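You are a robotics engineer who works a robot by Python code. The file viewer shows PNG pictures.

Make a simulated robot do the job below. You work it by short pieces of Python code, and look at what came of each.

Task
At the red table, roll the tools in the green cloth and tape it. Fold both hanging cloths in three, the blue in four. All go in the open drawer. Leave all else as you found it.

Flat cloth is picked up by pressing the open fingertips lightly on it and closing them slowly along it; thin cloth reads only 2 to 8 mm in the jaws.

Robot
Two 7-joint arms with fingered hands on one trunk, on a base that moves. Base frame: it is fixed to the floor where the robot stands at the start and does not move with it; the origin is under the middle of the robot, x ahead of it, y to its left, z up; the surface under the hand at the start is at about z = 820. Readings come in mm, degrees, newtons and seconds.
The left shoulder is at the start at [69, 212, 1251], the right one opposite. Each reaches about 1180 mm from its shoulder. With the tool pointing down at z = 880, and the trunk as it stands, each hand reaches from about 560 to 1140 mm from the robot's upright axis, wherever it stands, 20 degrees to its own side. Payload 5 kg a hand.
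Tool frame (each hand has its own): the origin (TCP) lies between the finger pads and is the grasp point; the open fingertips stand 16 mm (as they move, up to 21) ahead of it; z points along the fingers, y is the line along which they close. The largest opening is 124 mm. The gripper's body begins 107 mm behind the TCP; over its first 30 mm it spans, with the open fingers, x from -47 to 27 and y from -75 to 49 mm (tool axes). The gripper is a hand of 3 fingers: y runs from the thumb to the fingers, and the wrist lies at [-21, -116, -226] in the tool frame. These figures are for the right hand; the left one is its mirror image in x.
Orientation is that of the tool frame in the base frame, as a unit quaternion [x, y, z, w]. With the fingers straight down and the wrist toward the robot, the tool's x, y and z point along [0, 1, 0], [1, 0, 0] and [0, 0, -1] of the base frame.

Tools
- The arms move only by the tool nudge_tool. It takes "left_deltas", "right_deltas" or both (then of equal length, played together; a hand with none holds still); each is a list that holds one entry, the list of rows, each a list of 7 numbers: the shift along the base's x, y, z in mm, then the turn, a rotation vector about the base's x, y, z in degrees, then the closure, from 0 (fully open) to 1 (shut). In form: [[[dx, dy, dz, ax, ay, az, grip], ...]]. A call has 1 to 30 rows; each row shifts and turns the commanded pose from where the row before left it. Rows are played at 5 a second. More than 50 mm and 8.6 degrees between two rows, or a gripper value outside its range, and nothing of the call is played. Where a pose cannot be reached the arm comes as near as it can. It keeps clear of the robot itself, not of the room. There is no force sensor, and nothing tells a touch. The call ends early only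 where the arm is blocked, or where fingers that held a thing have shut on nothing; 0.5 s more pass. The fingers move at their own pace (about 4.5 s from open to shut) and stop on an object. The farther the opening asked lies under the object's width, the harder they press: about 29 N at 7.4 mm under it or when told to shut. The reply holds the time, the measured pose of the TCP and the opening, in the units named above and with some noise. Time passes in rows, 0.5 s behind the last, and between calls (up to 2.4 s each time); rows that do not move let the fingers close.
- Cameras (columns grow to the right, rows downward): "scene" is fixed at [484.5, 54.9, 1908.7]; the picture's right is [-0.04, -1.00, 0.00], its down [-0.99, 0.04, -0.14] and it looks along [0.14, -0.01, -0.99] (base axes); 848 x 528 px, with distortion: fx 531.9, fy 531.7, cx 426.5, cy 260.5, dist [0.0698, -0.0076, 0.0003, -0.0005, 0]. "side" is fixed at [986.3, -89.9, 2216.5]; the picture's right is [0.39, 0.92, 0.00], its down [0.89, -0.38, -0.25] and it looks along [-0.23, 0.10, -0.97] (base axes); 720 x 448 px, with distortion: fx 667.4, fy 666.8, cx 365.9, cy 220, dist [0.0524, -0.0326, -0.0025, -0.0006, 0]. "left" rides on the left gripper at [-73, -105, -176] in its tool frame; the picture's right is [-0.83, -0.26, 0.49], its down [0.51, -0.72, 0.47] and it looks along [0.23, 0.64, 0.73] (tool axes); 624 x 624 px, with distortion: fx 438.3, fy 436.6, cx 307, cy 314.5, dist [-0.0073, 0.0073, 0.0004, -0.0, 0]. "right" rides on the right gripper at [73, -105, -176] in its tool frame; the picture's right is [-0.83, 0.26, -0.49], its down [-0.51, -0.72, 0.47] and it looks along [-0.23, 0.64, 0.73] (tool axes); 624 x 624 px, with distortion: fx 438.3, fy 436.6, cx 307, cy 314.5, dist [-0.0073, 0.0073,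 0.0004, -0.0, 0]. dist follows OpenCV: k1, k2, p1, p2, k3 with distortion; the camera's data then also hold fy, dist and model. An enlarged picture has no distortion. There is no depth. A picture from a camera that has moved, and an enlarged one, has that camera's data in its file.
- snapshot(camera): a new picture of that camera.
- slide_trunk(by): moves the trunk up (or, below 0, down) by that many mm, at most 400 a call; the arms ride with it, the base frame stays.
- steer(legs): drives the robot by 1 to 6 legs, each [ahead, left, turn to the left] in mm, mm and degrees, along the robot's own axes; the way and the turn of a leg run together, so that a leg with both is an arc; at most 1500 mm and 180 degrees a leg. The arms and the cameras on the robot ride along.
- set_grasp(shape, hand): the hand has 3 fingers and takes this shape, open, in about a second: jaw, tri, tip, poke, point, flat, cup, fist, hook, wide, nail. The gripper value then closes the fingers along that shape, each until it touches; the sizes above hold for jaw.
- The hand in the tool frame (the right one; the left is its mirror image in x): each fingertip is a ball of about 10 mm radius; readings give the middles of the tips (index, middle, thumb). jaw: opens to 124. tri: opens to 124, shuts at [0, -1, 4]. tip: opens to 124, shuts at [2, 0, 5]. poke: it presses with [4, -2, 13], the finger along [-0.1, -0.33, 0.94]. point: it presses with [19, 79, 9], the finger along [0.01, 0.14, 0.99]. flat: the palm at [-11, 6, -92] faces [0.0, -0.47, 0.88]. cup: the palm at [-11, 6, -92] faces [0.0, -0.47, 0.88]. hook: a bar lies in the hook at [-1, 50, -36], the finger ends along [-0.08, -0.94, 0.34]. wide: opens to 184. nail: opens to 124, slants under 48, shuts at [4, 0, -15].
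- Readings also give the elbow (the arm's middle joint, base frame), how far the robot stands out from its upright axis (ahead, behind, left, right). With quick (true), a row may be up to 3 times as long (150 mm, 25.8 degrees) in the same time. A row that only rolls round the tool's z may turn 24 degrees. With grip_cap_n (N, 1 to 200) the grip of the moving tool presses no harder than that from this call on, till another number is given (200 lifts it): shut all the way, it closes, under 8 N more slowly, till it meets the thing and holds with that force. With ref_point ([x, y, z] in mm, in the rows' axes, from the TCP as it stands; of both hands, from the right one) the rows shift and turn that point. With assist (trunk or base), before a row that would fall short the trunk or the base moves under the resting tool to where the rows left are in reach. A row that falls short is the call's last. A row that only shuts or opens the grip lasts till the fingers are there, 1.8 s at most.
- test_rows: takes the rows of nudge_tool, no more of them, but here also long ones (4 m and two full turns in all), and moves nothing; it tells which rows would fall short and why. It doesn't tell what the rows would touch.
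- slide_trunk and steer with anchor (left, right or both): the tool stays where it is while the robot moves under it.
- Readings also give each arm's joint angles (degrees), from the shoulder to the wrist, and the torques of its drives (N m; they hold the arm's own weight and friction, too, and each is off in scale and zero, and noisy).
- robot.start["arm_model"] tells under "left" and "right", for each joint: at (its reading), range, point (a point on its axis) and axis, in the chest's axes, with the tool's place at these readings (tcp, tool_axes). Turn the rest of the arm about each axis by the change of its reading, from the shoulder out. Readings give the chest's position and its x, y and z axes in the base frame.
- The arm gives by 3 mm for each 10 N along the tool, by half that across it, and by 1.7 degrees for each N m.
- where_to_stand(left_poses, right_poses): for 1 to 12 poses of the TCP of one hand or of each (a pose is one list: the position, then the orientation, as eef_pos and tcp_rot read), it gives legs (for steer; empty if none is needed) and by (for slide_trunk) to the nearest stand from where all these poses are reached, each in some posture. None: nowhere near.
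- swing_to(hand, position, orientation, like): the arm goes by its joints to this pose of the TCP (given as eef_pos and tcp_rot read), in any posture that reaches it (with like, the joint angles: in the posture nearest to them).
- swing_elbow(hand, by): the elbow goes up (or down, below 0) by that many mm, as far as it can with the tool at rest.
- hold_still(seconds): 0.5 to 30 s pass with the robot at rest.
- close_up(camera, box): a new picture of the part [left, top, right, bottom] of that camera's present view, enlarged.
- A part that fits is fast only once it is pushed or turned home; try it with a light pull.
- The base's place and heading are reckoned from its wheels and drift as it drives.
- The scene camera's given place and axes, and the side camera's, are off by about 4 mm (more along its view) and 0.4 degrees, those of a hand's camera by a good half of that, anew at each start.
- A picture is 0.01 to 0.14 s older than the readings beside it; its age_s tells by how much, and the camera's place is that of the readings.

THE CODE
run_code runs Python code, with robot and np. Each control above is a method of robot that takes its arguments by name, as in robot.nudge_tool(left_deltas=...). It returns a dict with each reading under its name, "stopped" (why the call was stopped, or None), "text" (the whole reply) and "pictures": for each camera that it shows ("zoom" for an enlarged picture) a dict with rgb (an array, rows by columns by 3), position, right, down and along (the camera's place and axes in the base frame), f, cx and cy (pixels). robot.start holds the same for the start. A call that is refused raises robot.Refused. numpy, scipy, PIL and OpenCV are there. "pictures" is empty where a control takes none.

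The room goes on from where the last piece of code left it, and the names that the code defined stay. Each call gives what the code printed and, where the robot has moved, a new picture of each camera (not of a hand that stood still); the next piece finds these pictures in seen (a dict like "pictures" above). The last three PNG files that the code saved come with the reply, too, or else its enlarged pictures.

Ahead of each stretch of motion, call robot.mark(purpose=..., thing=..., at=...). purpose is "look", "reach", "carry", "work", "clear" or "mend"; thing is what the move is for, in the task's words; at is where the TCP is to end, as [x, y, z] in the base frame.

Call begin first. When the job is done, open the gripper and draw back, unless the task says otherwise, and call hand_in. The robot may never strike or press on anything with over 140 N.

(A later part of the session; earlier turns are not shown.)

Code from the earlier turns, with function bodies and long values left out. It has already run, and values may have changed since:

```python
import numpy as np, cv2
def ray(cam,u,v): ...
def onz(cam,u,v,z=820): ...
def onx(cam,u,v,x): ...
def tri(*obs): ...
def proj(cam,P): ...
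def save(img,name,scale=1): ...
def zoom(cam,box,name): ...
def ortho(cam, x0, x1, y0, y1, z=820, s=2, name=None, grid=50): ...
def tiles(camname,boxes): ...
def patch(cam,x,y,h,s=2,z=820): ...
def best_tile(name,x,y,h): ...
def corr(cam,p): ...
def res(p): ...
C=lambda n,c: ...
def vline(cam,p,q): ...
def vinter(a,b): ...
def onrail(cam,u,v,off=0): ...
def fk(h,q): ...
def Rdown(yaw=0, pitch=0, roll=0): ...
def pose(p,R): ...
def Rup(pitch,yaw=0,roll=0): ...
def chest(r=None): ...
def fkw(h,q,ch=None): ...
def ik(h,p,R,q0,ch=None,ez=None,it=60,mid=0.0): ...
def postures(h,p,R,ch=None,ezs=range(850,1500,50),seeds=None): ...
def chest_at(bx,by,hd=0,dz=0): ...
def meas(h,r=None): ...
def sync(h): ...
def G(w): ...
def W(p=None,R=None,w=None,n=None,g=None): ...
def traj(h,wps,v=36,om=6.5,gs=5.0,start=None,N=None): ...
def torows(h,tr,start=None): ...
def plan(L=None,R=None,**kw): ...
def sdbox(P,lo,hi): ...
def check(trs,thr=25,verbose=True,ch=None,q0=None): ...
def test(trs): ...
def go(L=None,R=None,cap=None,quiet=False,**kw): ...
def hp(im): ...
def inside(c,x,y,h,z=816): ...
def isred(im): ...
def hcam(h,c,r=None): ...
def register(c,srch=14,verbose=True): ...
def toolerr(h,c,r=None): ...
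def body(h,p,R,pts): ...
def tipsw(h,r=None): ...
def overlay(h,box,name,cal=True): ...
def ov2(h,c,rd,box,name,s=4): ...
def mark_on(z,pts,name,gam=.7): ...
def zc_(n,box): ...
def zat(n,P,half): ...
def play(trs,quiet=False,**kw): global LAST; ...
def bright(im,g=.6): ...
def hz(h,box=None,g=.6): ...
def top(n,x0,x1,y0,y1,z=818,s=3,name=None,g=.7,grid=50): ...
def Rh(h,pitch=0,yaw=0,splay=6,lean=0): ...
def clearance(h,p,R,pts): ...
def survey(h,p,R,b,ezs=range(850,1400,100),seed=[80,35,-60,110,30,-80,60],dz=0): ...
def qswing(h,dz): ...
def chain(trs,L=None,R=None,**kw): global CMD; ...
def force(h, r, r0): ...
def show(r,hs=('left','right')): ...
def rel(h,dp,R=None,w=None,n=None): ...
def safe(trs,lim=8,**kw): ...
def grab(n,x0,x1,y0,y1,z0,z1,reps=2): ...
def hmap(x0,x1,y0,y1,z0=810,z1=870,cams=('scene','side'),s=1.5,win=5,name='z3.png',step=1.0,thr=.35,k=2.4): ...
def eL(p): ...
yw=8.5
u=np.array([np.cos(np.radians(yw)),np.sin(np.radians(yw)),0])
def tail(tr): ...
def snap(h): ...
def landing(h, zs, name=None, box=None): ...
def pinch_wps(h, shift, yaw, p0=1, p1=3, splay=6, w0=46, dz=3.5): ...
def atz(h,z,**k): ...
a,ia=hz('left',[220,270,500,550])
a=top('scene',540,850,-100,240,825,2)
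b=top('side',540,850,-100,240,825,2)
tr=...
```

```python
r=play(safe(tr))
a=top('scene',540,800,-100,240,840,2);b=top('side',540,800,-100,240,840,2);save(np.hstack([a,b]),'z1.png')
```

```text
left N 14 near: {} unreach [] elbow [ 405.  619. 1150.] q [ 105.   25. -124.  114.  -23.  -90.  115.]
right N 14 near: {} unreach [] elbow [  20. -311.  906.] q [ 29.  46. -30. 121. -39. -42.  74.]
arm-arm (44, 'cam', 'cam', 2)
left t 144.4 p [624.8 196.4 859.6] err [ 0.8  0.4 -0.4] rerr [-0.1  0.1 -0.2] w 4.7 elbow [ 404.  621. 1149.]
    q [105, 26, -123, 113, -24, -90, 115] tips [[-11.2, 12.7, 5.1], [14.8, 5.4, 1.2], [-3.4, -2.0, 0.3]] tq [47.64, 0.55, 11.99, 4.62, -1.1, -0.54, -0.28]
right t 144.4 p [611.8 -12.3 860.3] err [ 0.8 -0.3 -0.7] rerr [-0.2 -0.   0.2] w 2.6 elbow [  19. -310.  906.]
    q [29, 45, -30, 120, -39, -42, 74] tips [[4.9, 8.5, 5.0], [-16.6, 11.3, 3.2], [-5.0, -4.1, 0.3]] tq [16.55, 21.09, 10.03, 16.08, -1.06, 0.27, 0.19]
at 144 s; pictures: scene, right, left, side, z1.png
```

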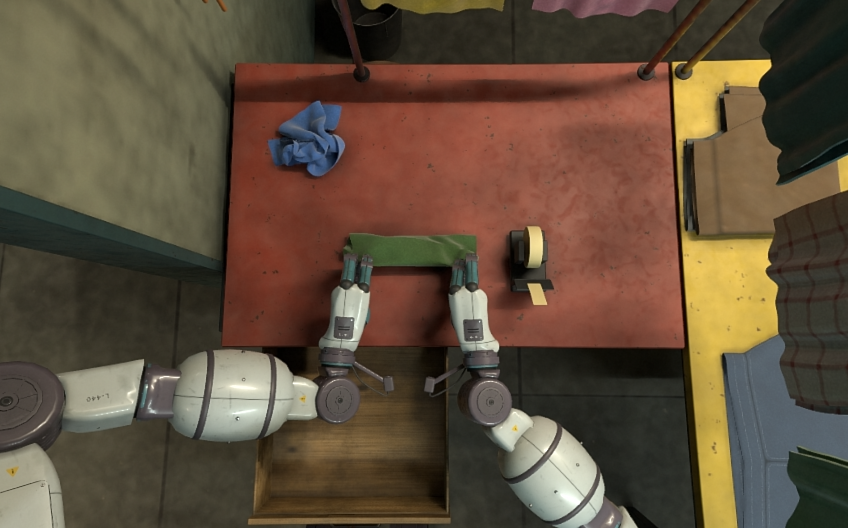

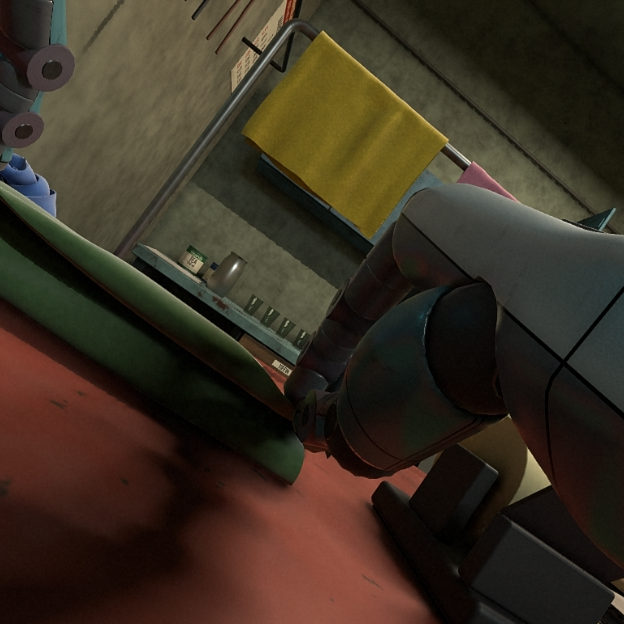

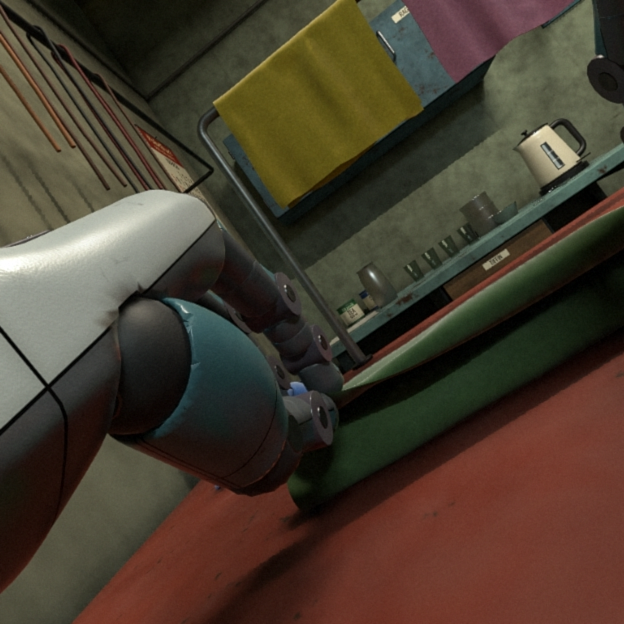

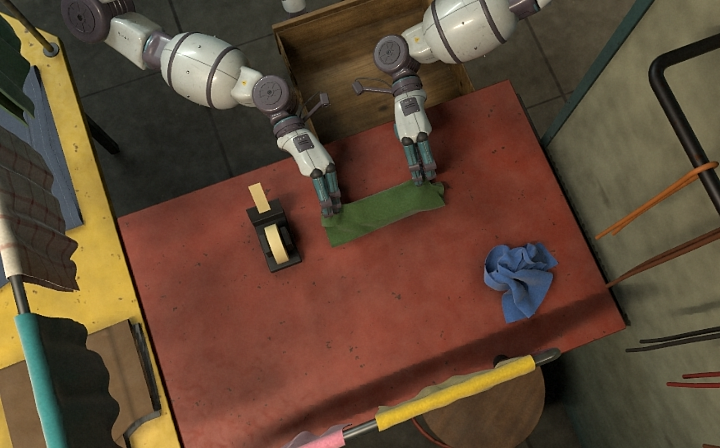

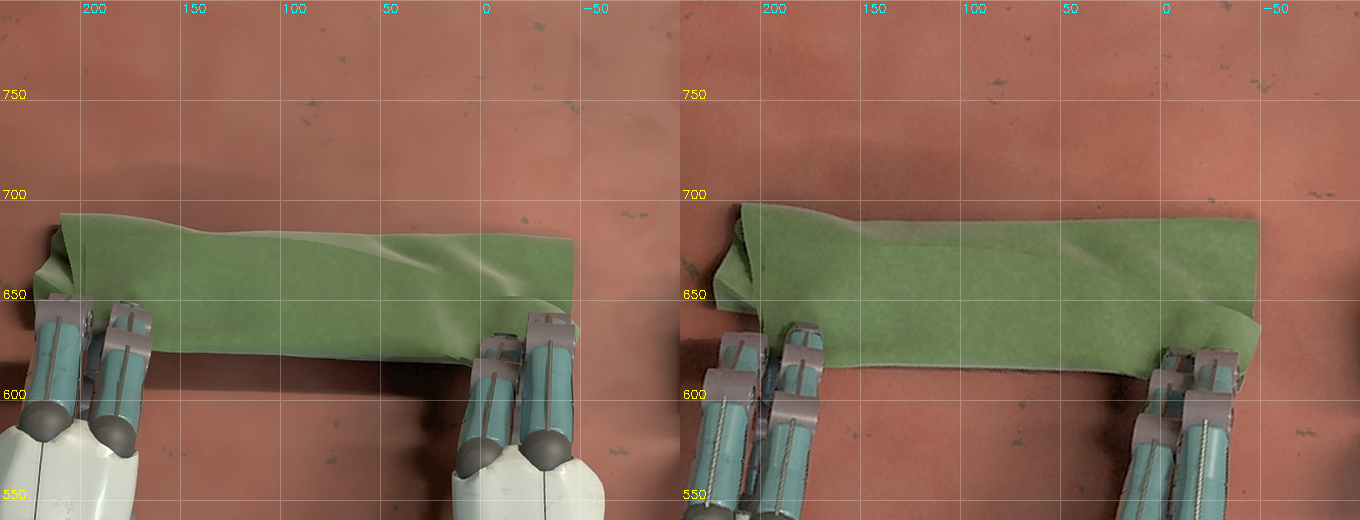

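```python
RAIL=[]
a,ia=hz('left',[190,0,470,280],.6);b,ib=hz('right',[220,10,480,270],.6);RAIL+=[a,b];save(np.hstack([ia,ib]),'z2.png')
c,ic=hz('left',[380,0,624,244],.6);RAIL.append(c);save(ic,'z3.png')
r=play(safe(plan(L=[W([622,196,844],Rh('left',44,-3),n=4)],R=[W([610,-12,846],Rh('right',44,-3),n=4)]),thr=20))
a=top('scene',560,740,-100,240,840,2);b=top('side',560,740,-100,240,840,2);save(np.hstack([a,b]),'z1.png')
```

```text
left N 4 near: {} unreach [] elbow [ 403.  624. 1152.] q [ 105.   26. -122.  114.  -18.  -86.  114.]
right N 4 near: {} unreach [] elbow [  35. -321.  921.] q [ 32.  48. -33. 121. -30. -45.  70.]
arm-arm (45, 'cam', 'cam', 0)
left t 145.8 p [622.3 196.4 843.6] err [ 0.3  0.4 -0.4] rerr [-0.2 -0.   0.1] w 4.7 elbow [ 401.  626. 1149.]
    q [105, 26, -122, 114, -18, -86, 114] tips [[-11.2, 12.7, 5.1], [14.8, 5.4, 1.2], [-3.4, -2.0, 0.3]] tq [47.7, 0.8, 11.8, 4.84, -1.24, -0.47, -0.19]
right t 145.8 p [610.  -12.1 845.3] err [ 0.  -0.1 -0.7] rerr [-0.   0.3  0.1] w 2.6 elbow [  34. -321.  920.]
    q [32, 48, -32, 121, -29, -45, 69] tips [[4.9, 8.5, 5.0], [-16.6, 11.3, 3.2], [-5.0, -4.1, 0.3]] tq [16.76, 23.55, 10.9, 15.64, -1.15, 0.39, 0.15]
at 146 s; pictures: scene, right, left, side, z2.png, z3.png, z1.png
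```

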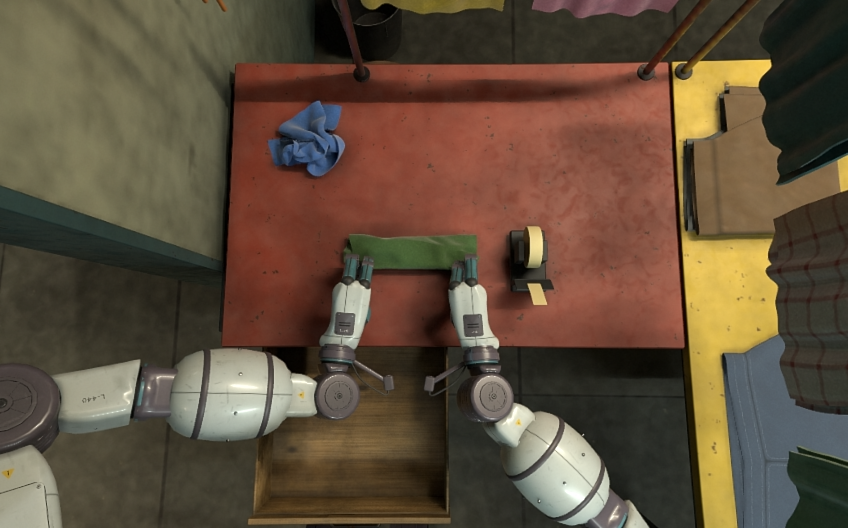

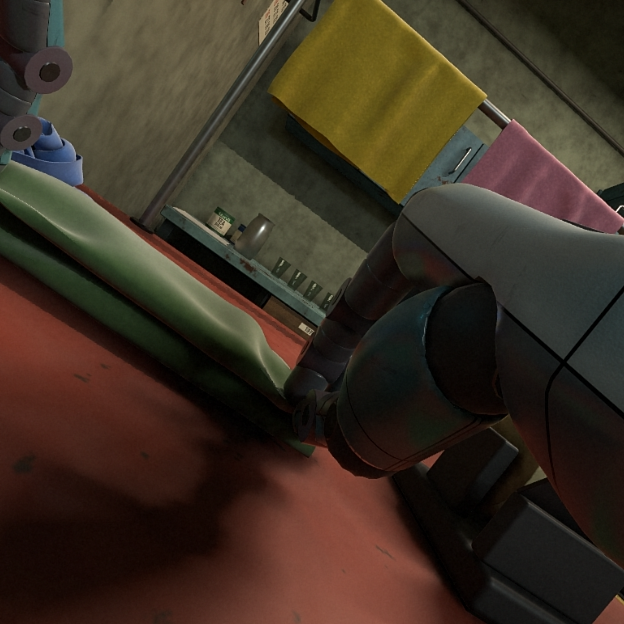

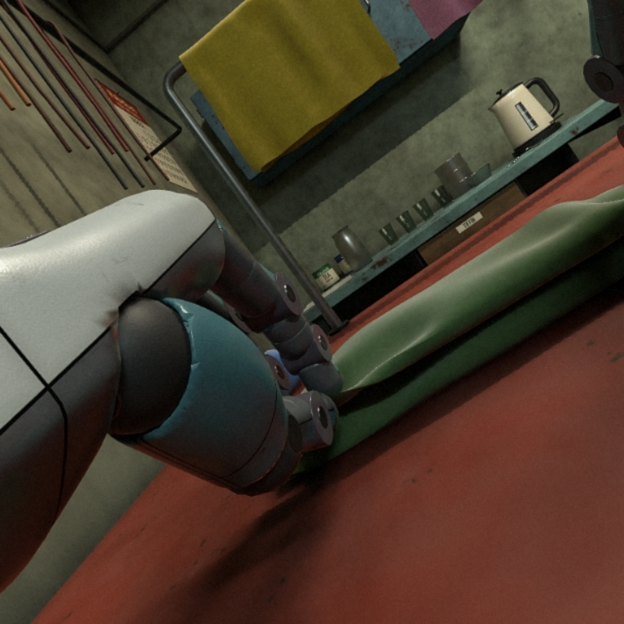

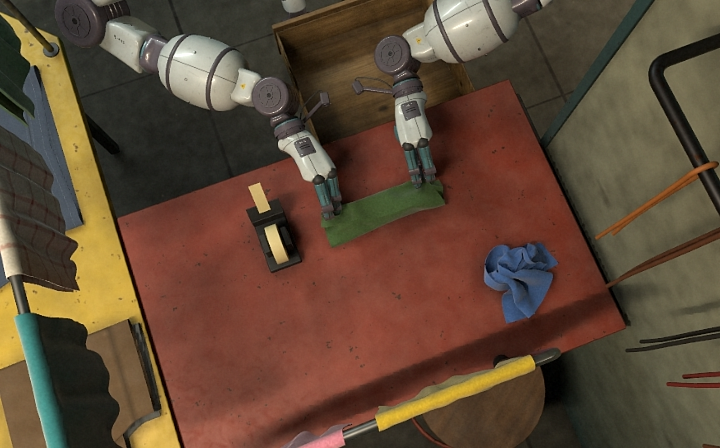

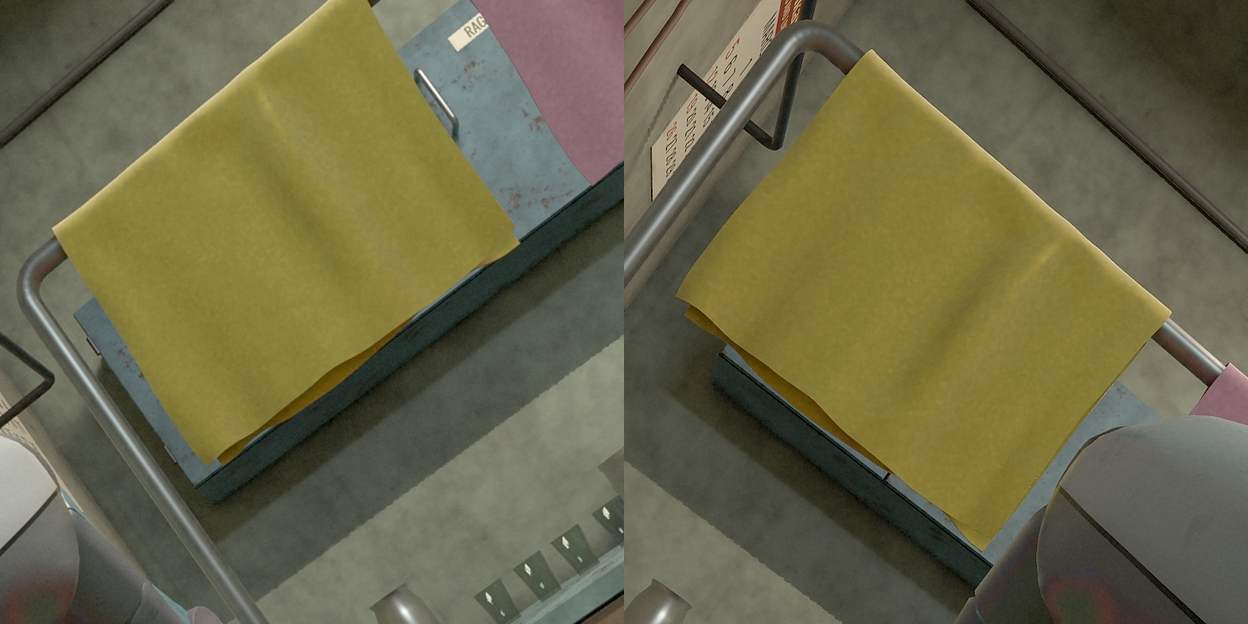

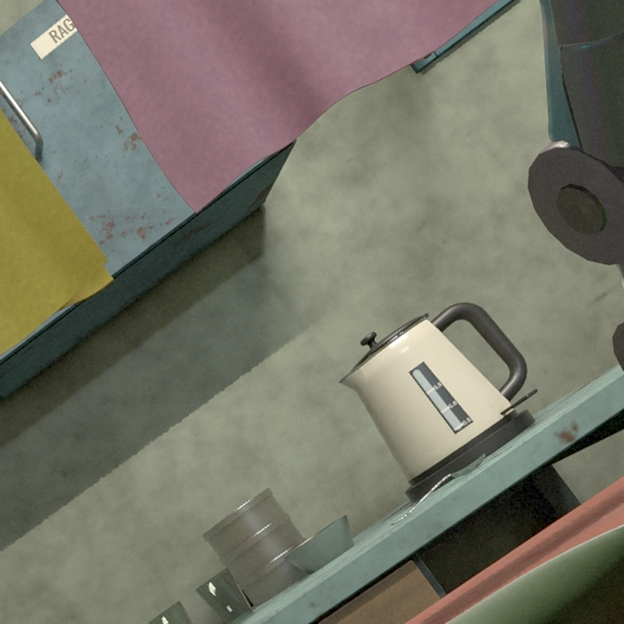

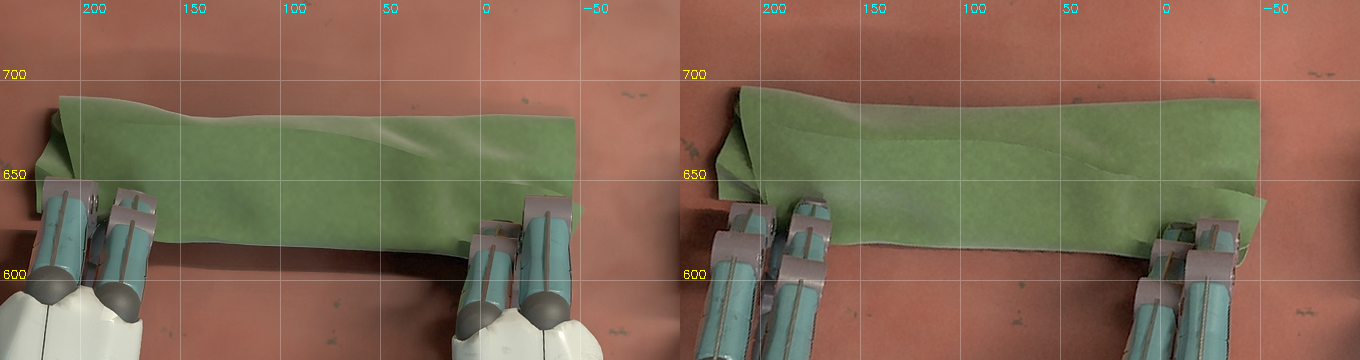

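```python
a=top('scene',540,800,-110,270,z=840,s=3)
b=top('side',540,800,-110,270,z=840,s=3)
save(np.vstack([a,b]),'z1.png')
zl,il=hz('left',[150,220,500,570]);zr,ir=hz('right',[120,220,470,570])
save(np.hstack([il,ir]),'z2.png')
s=snap('scene');save(s['rgb'],'z3.png',1.5)
```

```text
at 146 s; pictures: z1.png, z2.png, z3.png
```

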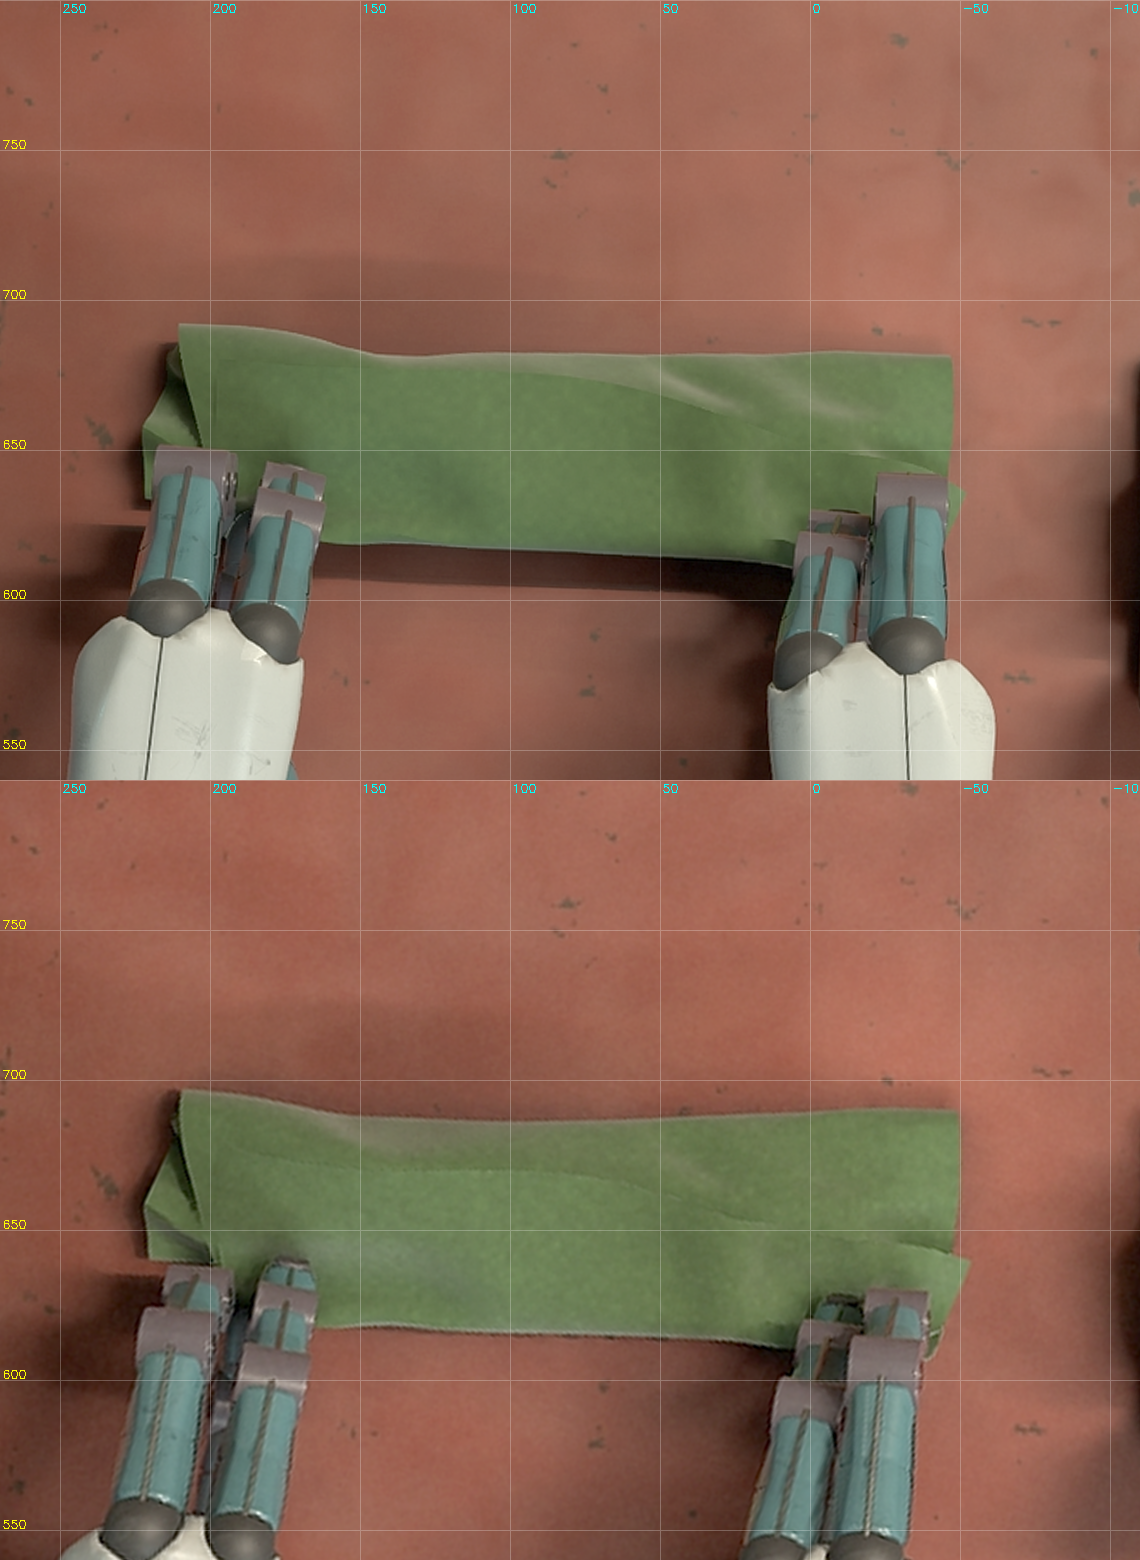

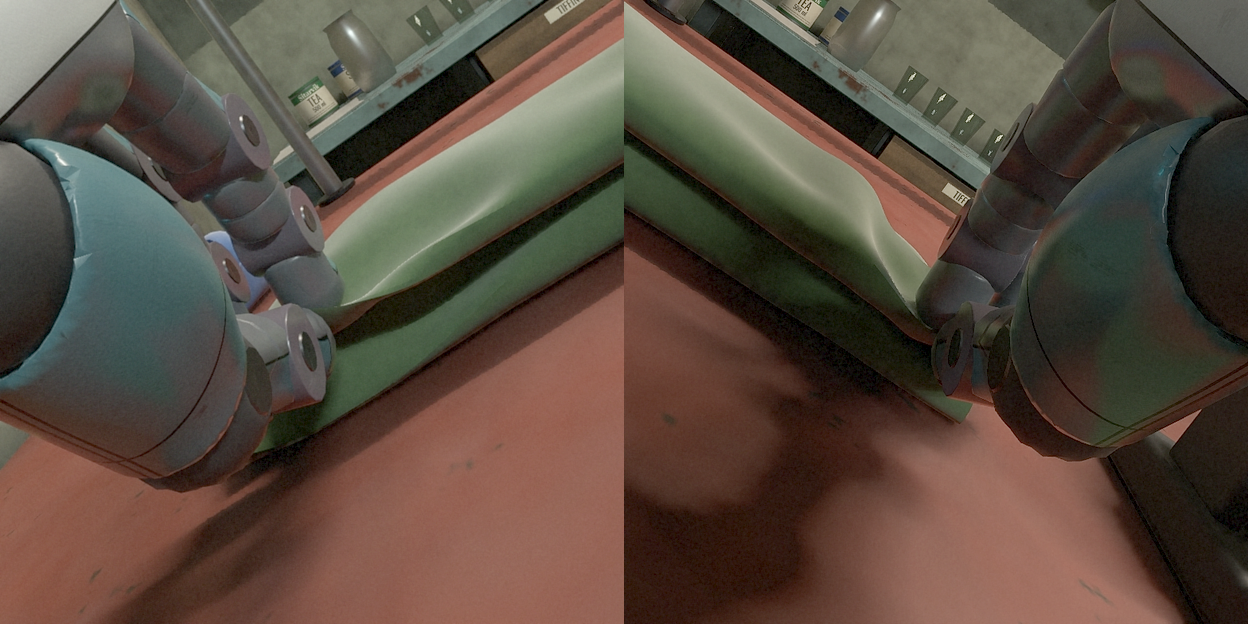

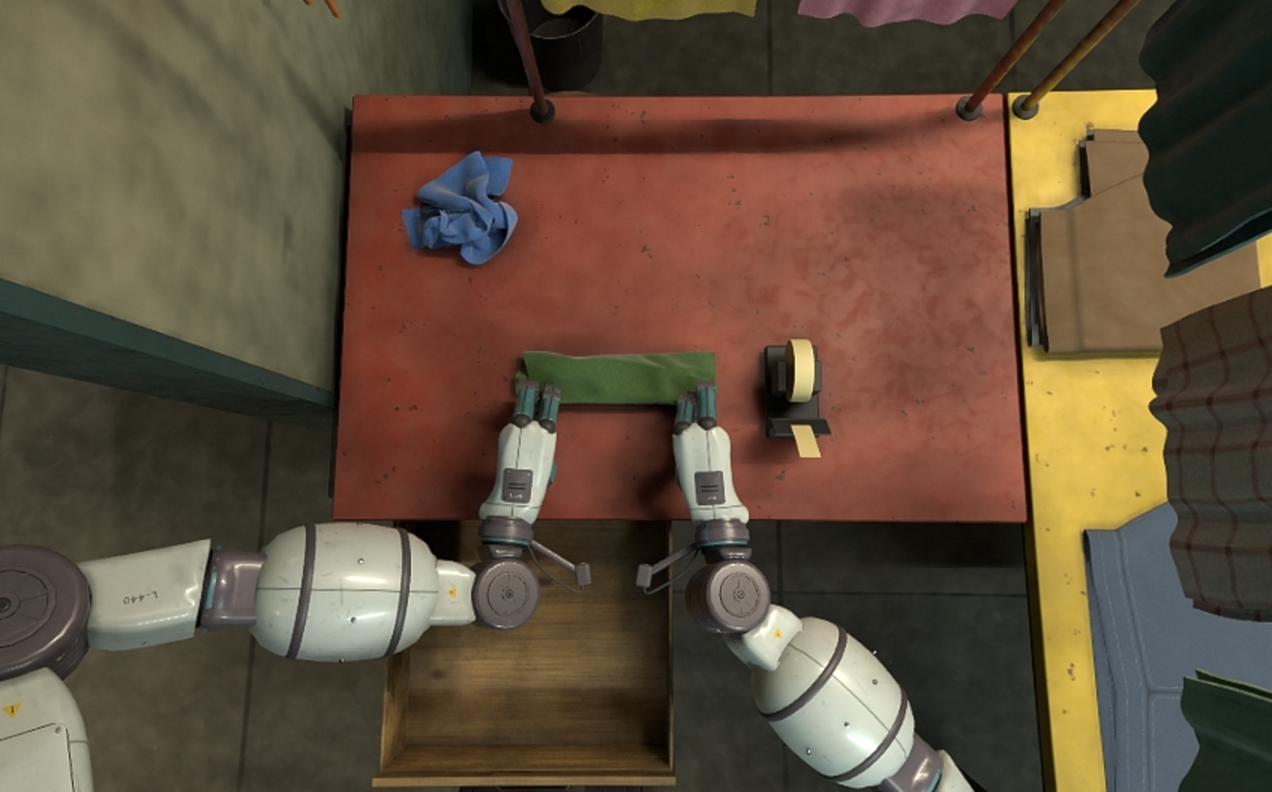

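```python
robot.mark(purpose='clear',thing='green cloth',at=[585,160,885])
tr=plan(L=[W(None,None,22,n=4),rel('left',[-28,0,8],None,26,n=3),W([585,170,885],Rh('left',22,-3),55,n=5)],
        R=[W(None,None,22,n=4),rel('right',[-28,0,8],None,26,n=3),W([575,-25,885],Rh('right',36,-3),55,n=5)])
safe(tr);r=play(tr)
a=top('scene',540,800,-110,270,z=840,s=3)
b=top('side',540,800,-110,270,z=840,s=3)
save(np.vstack([a,b]),'z1.png')
zl,il=hz('left',[150,220,550,620]);zr,ir=hz('right',[70,220,470,620])
save(np.hstack([il,ir]),'z2.png')
_=hmap(570,720,-70,240,k=3,win=3.5,thr=.3)
```

```text
left N 12 near: {} unreach [] elbow [ 410.  629. 1205.] q [ 112.   27. -113.  120.   13.  -80.  103.]
right N 12 near: {} unreach [] elbow [  42. -364.  973.] q [ 35.  55. -32. 129. -12. -54.  64.]
arm-arm (42, 'cam', 'cam', 8)
left t 149.7 p [585.  170.2 884.7] err [ 0.   0.2 -0.3] rerr [-0.1  0.2 -0. ] w 53.3 elbow [ 411.  627. 1209.]
    q [113, 27, -113, 120, 14, -80, 104] tips [[-9.5, 36.8, 5.2], [15.5, 37.6, 4.4], [-0.2, -37.5, 3.7]] tq [47.64, 0.37, 12.75, 2.62, -1.2, -0.1, -0.22]
right t 149.7 p [575.  -25.2 884.1] err [ 0.  -0.2 -0.9] rerr [-0.1  0.2  0.1] w 51.7 elbow [  45. -366.  975.]
    q [35, 56, -33, 129, -12, -54, 64] tips [[9.0, 36.4, 5.0], [-16.0, 36.5, 4.7], [0.3, -38.2, 4.6]] tq [17.04, 25.22, 11.06, 12.41, -1.44, 0.9, 0.23]
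at 150 s; pictures: scene, right, left, side, z1.png, z2.png, z3.png
```

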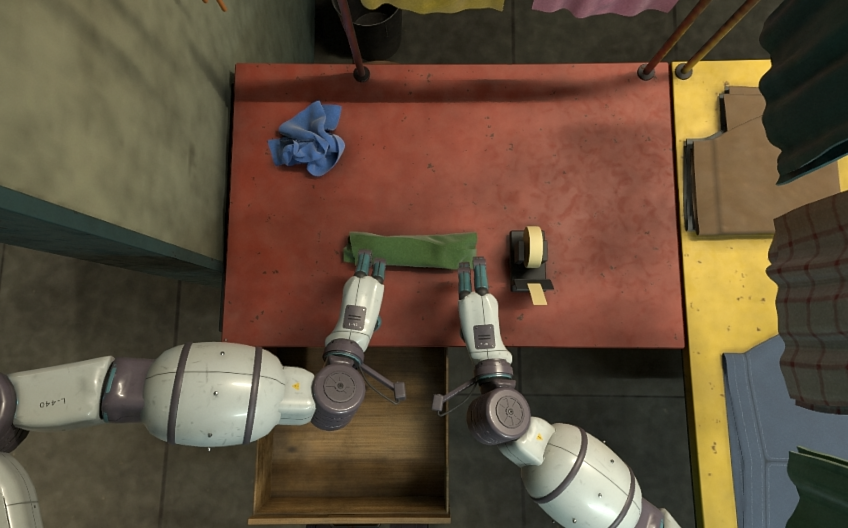

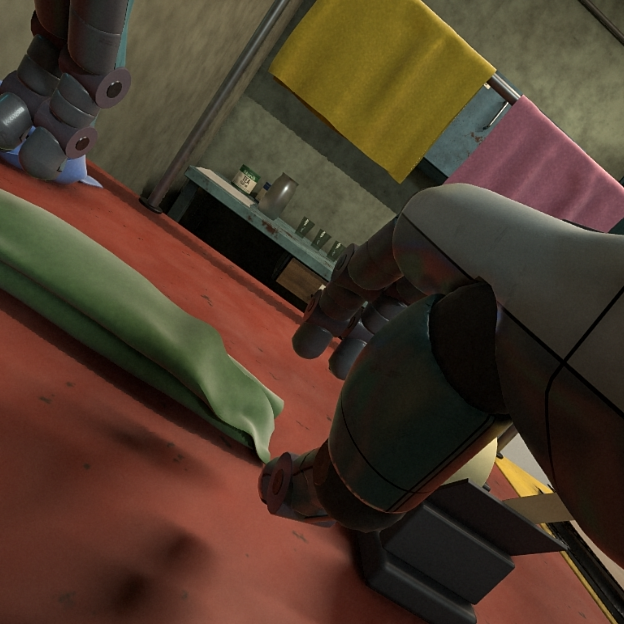

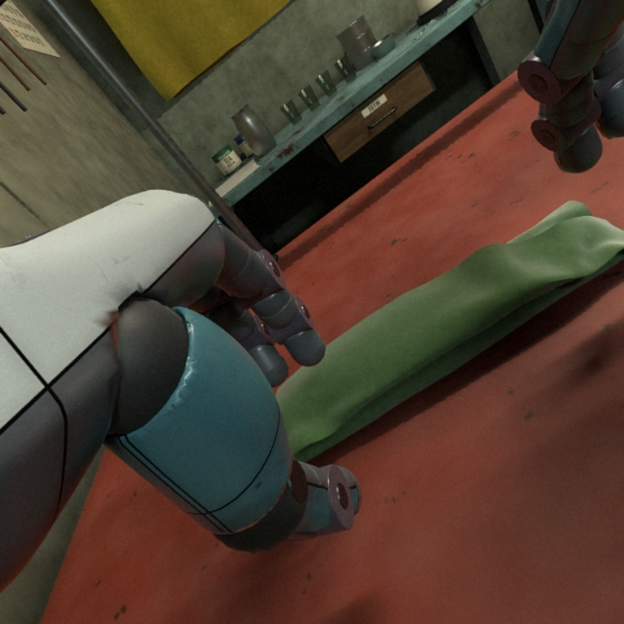

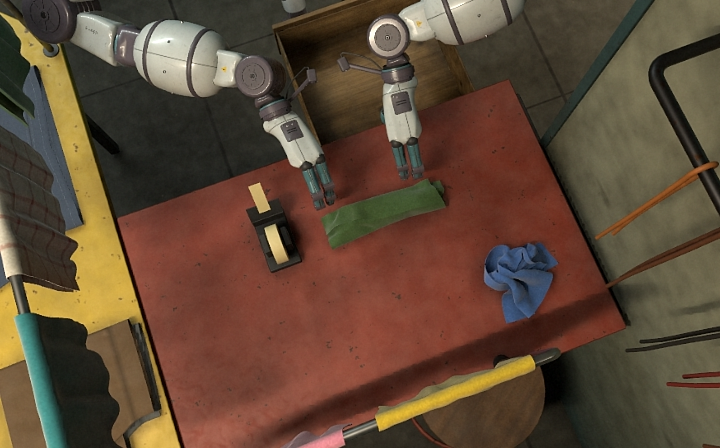

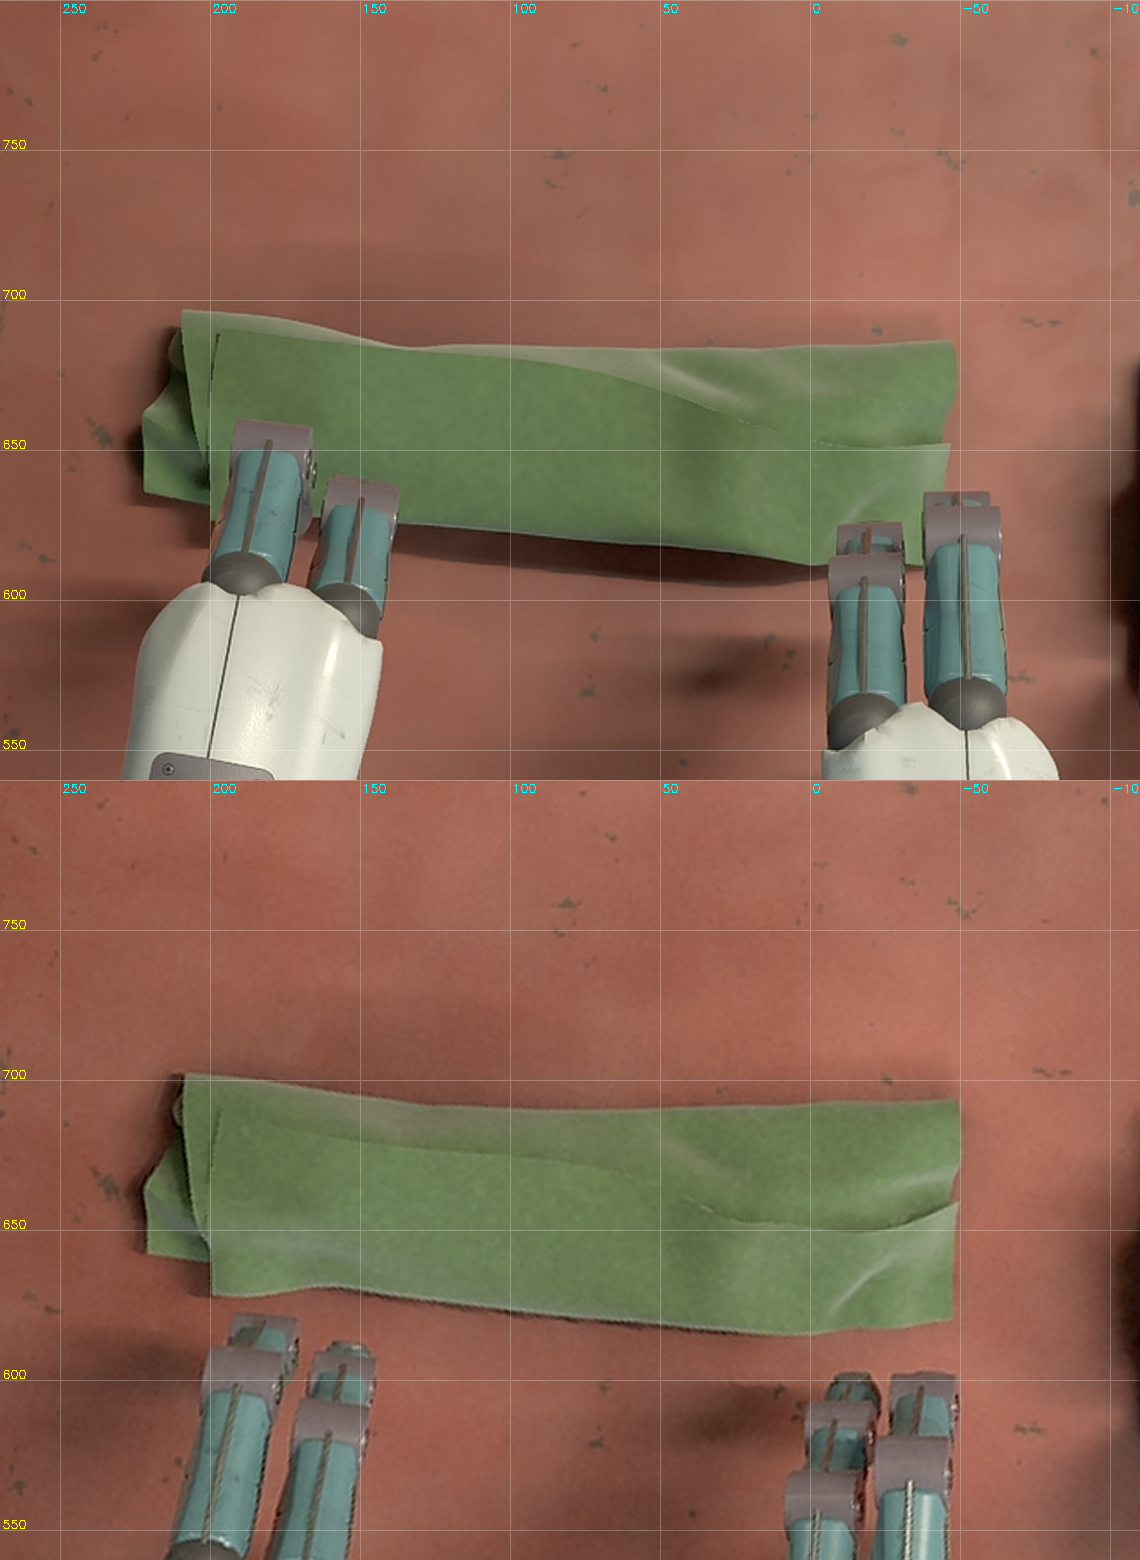

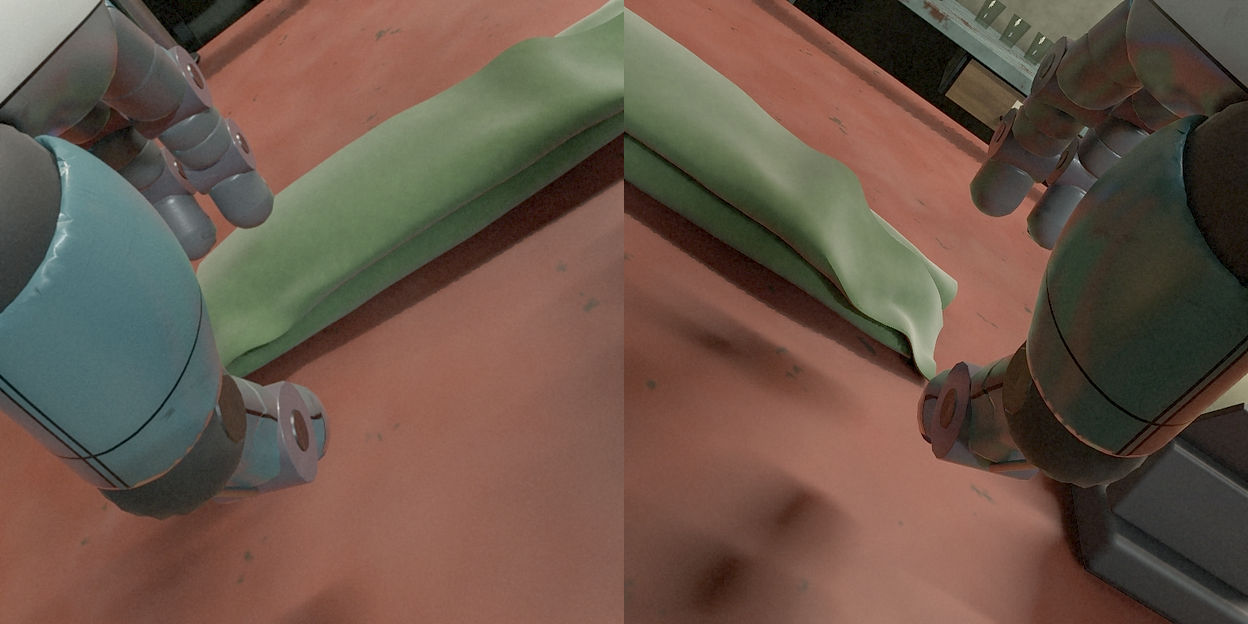

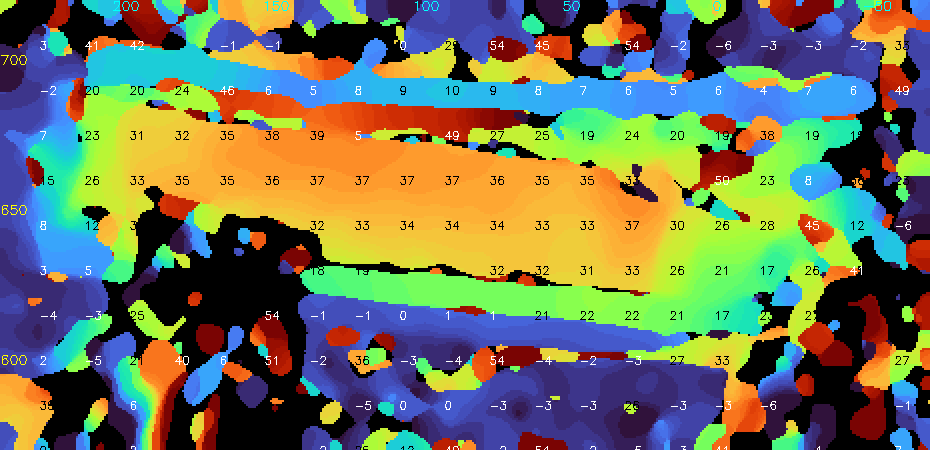

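```python
def fb(h,P,R,w,n=None):
    # waypoint placing the middle of the two finger balls at P (told)
    off=np.array([3 if h=='left' else -3,w/2+10.5,4.8])
    return W(np.array(P,float)-R@off,R,w,n=n)
def sweepL(p):
    R_=lambda q:Rh('left',q,-3,splay=0)
    y=137;w=80
    pts=[(704,884,p,8),(699,845,p,3),(691,844,p,1),(682,852,p,2),(668,859,p,2),(653,860,p+1,2),(636,857,p+3,2),(618,850,p+5,2),(598,841,p+8,2),(580,840,p+10,2),(570,880,p+16,3)]
    return [fb('left',[x,y+(660-x)*.05,z],R_(q),w,n) for x,z,q,n in pts]
for p in (-20,-12,-5):
    tr=plan(L=sweepL(p));print(p);check(tr)
print(robot.start['arm_model']['left'])
```

```text
-20
left N 29 near: {} unreach [] elbow [ 427.  591. 1251.] q [ 118.   22. -108.  117.   49.  -78.  101.]
arm-arm (57, 'cam', 'cam', 0)
-12
left N 29 near: {} unreach [] elbow [ 427.  590. 1233.] q [ 116.   22. -110.  120.   38.  -82.  106.]
arm-arm (41, 'cam', 'cam', 26)
-5
left N 29 near: {} unreach [] elbow [ 427.  586. 1214.] q [ 113.   22. -111.  122.   28.  -86.  110.]
arm-arm (17, 'cam', 'cam', 25)
{'at': [42.3, 60.44, 5.25, 139.47, 59.04, -99.98, 39.92], 'range': [[-66.0, 170.0], [-23.0, 147.0], [-147.0, 147.0], [2.0, 144.0], [-164.0, 164.0], [-115.0, 115.0], [-172.0, 172.0]], 'point': [[20.0, 127.9, 0.0], [20.0, 211.7, 0.0], [67.6, 336.6, -52.4], [203.3, 629.5, -148.4], [256.8, 561.7, -30.8], [314.2, 372.0, 194.7], [363.1, 371.9, 169.5]], 'axis': [[0.0, -1.0, 0.0], [0.7396, 0.0, 0.673], [-0.332, -0.8699, 0.3648], [0.6507, -0.4912, -0.579], [-0.1914, 0.6319, -0.7511], [-0.2954, -0.7668, -0.5698], [-0.8887, 0.0016, 0.4585]], 'slides': [False, False, False, False, False, False, False], 'tcp': [516.4, 350.3, 41.8], 'tool_axes': [[0.0015, 1.0, -0.0006], [0.901, -0.0012, 0.4338], [0.4338, -0.0012, -0.901]]}
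at 150 s; pictures: none, as the robot has not moved
```

```python
robot.mark(purpose='reach',thing='green cloth',at=[660,137,890])
wp=sweepL(-20)
tr=plan(L=[W([620,150,900],Rh('left',0,-3,splay=3),70,n=4),fb('left',[704,135,876],Rh('left',-20,-3,splay=0),80,4)]);safe(tr);r=play(tr)
print(tipsw('left').round(1))
e=toolerr('left',snap('left'))
zl,il=hz('left',[200,250,500,550]);save(il,'z2.png')
a=top('scene',600,760,-70,270,z=850,s=3)
b=top('side',600,760,-70,270,z=850,s=3)
save(np.vstack([a,b]),'z1.png')
```

```text
left N 8 near: {} unreach [] elbow [ 439.  547. 1244.] q [ 116.   17. -103.   86.   75.  -71.   70.]
arm-arm (58, 'cam', 'cam', 0)
left t 152.3 p [658.7 133.3 897.9] err [ 0.6 -1.1  0.1] rerr [-0.1  0.  -0.1] w 79.0 elbow [ 439.  547. 1241.]
    q [116, 17, -102, 86, 74, -72, 70] tips [[-8.7, 49.0, 4.4], [16.4, 49.4, 4.5], [-0.3, -51.3, 4.2]] tq [58.44, -0.26, 13.99, -1.15, -0.2, 0.37, -0.35]
[[702.7 122.2 877. ]
 [704.4 147.2 876.7]
 [609.1 135.7 911.5]]
matches 8 inl 0 cam corr [-4.42 -4.23  8.83 -0.02 -0.02  0.1 ]
left true-told at TCP [-4.5 -4.2  8.8]
at 152 s; pictures: scene, left, side, z2.png, z1.png
```

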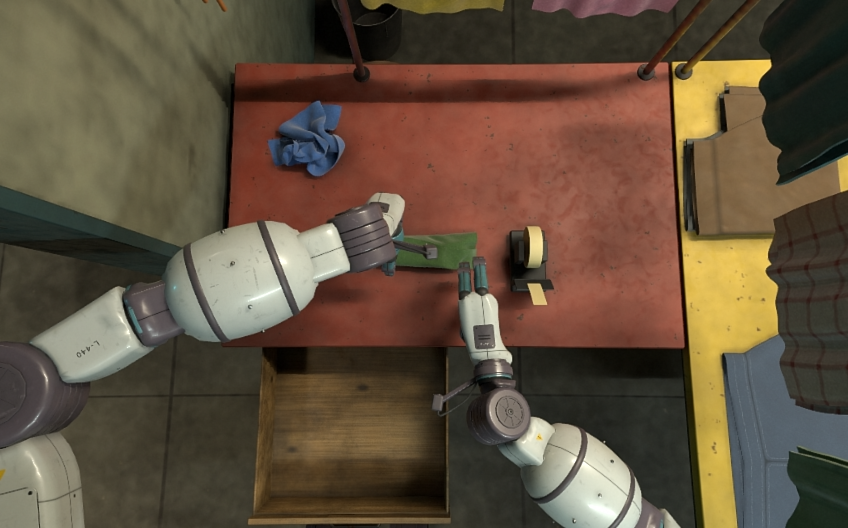

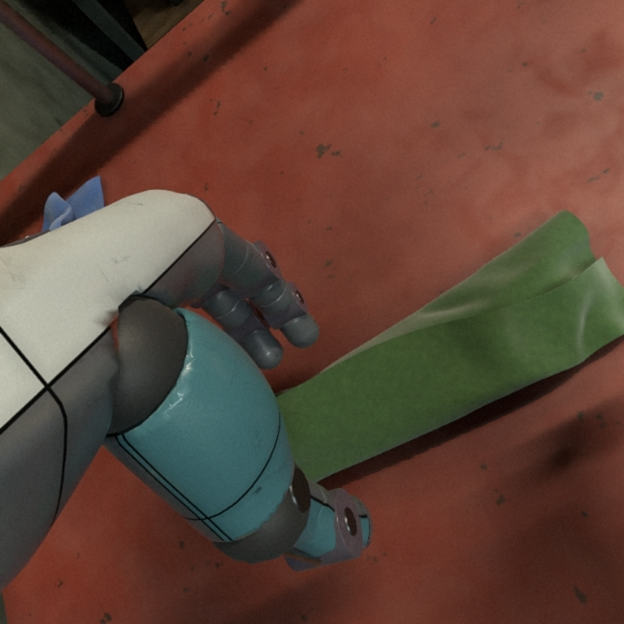

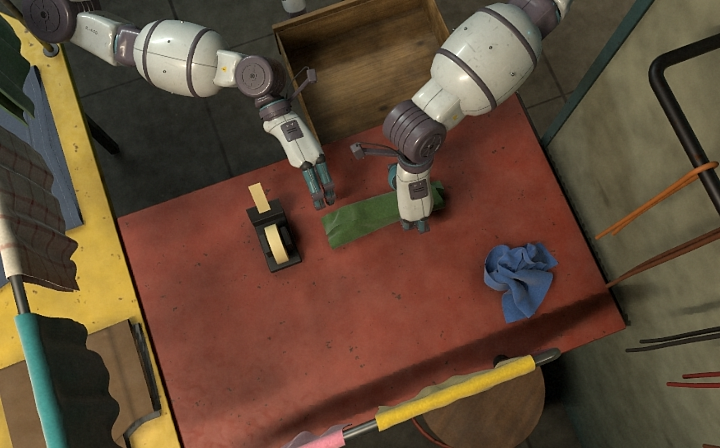

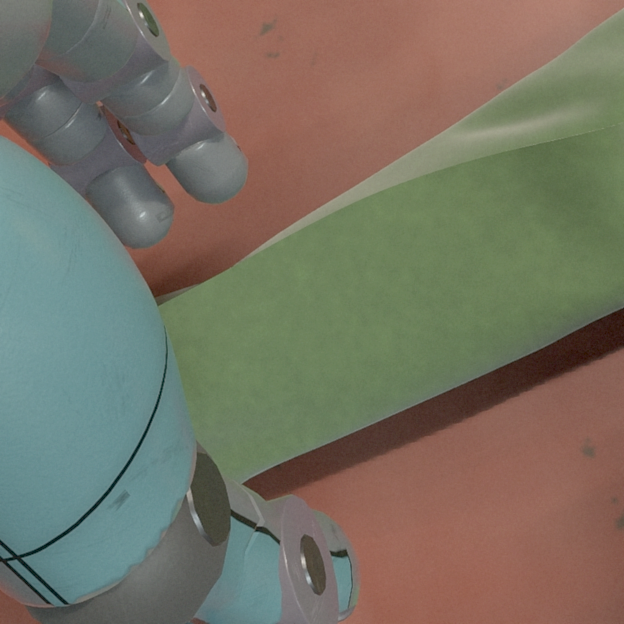

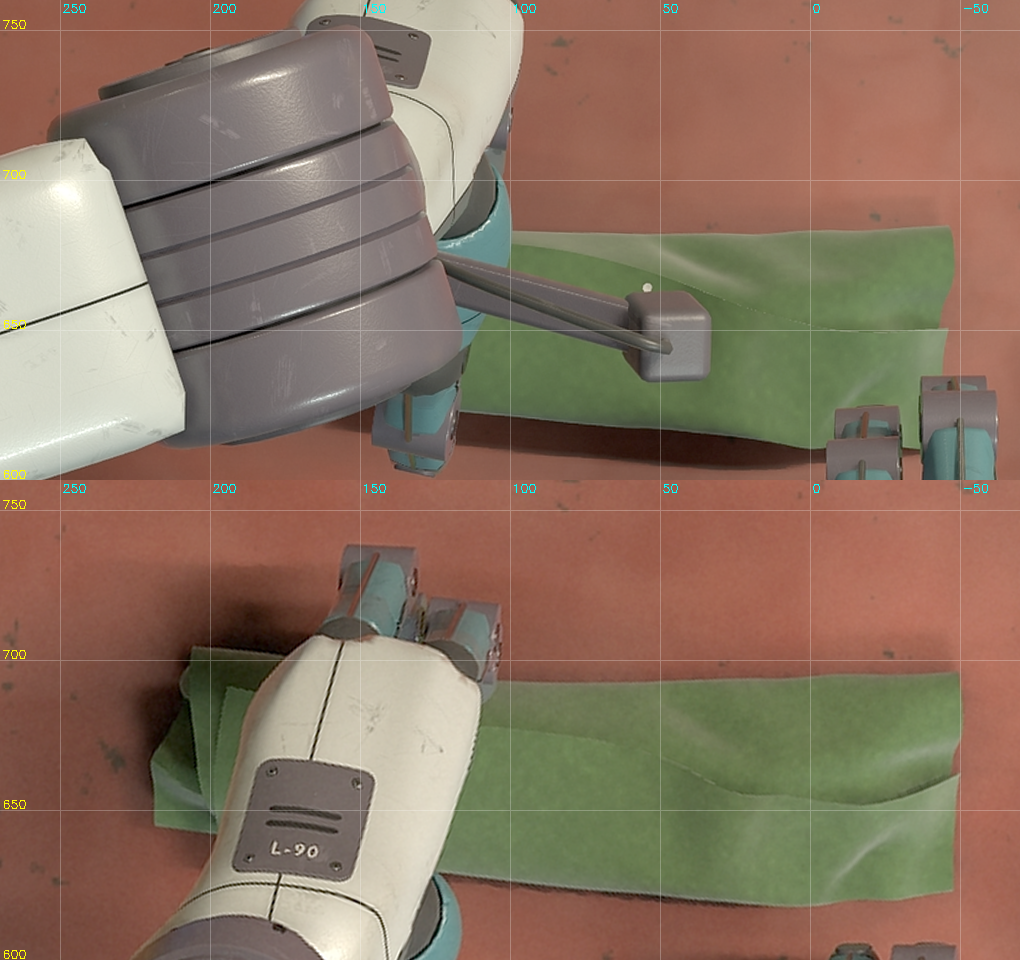

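```python
for (u,v,z) in [(350,205,855),(250,258,856),(450,165,852),(200,285,855),(400,412,837),(250,475,837),(350,190,828)]:
    print((u,v,z),onz(zl,u,v,z).round(1))
```

```text
(350, 205, 855) [680.7  99.1 855. ]
(250, 258, 856) [683.1 131.3 856. ]
(450, 165, 852) [675.9  70.5 852. ]
(200, 285, 855) [684.6 148.7 855. ]
(400, 412, 837) [628.1 119.7 837. ]
(250, 475, 837) [633.5 167.9 837. ]
(350, 190, 828) [691.4 100.6 828. ]
at 152 s; pictures: none, as the robot has not moved
```

```python
robot.mark(purpose='work',thing='green cloth',at=[530,141,880])
p=-20;R_=lambda q:Rh('left',q,-3,splay=0)
pts=[(702,843,p,3),(693,843,p,1),(684,851,p,2),(670,858.5,p,2),(655,859.5,p+1,2),(638,857,p+3,2),(620,850,p+5,2),(600,841,p+8,2),(580,838,p+10,2),(566,850,p+13,2),(570,895,p+22,3)]
tr=plan(L=[fb('left',[x,136+(660-x)*.05,z],R_(q),80,n) for x,z,q,n in pts]);safe(tr);r=play(tr)
a=top('scene',540,740,-70,270,z=840,s=3)
b=top('side',540,740,-70,270,z=840,s=3)
save(np.vstack([a,b]),'z1.png')
zl,il=hz('left',[200,200,620,620]);zr,ir=hz('right',[0,120,400,520])
save(np.hstack([il,ir]),'z2.png')
```

```text
left N 23 near: {} unreach [] elbow [ 427.  591. 1249.] q [ 117.   22. -109.  120.   42.  -81.  105.]
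arm-arm (60, 'cam', 'palm', 16)
left t 157.5 p [519.8 139.8 897.6] err [ 0.5 -0.4 -0.4] rerr [-0.3  0.2 -0.1] w 79.8 elbow [ 427.  591. 1249.]
    q [117, 22, -109, 120, 42, -81, 105] tips [[-8.7, 49.0, 4.4], [15.3, 48.5, 4.3], [-0.3, -51.3, 4.2]] tq [47.51, -0.78, 13.21, 0.79, -0.73, 0.0, -0.38]
at 157 s; pictures: scene, left, side, z1.png, z2.png
```

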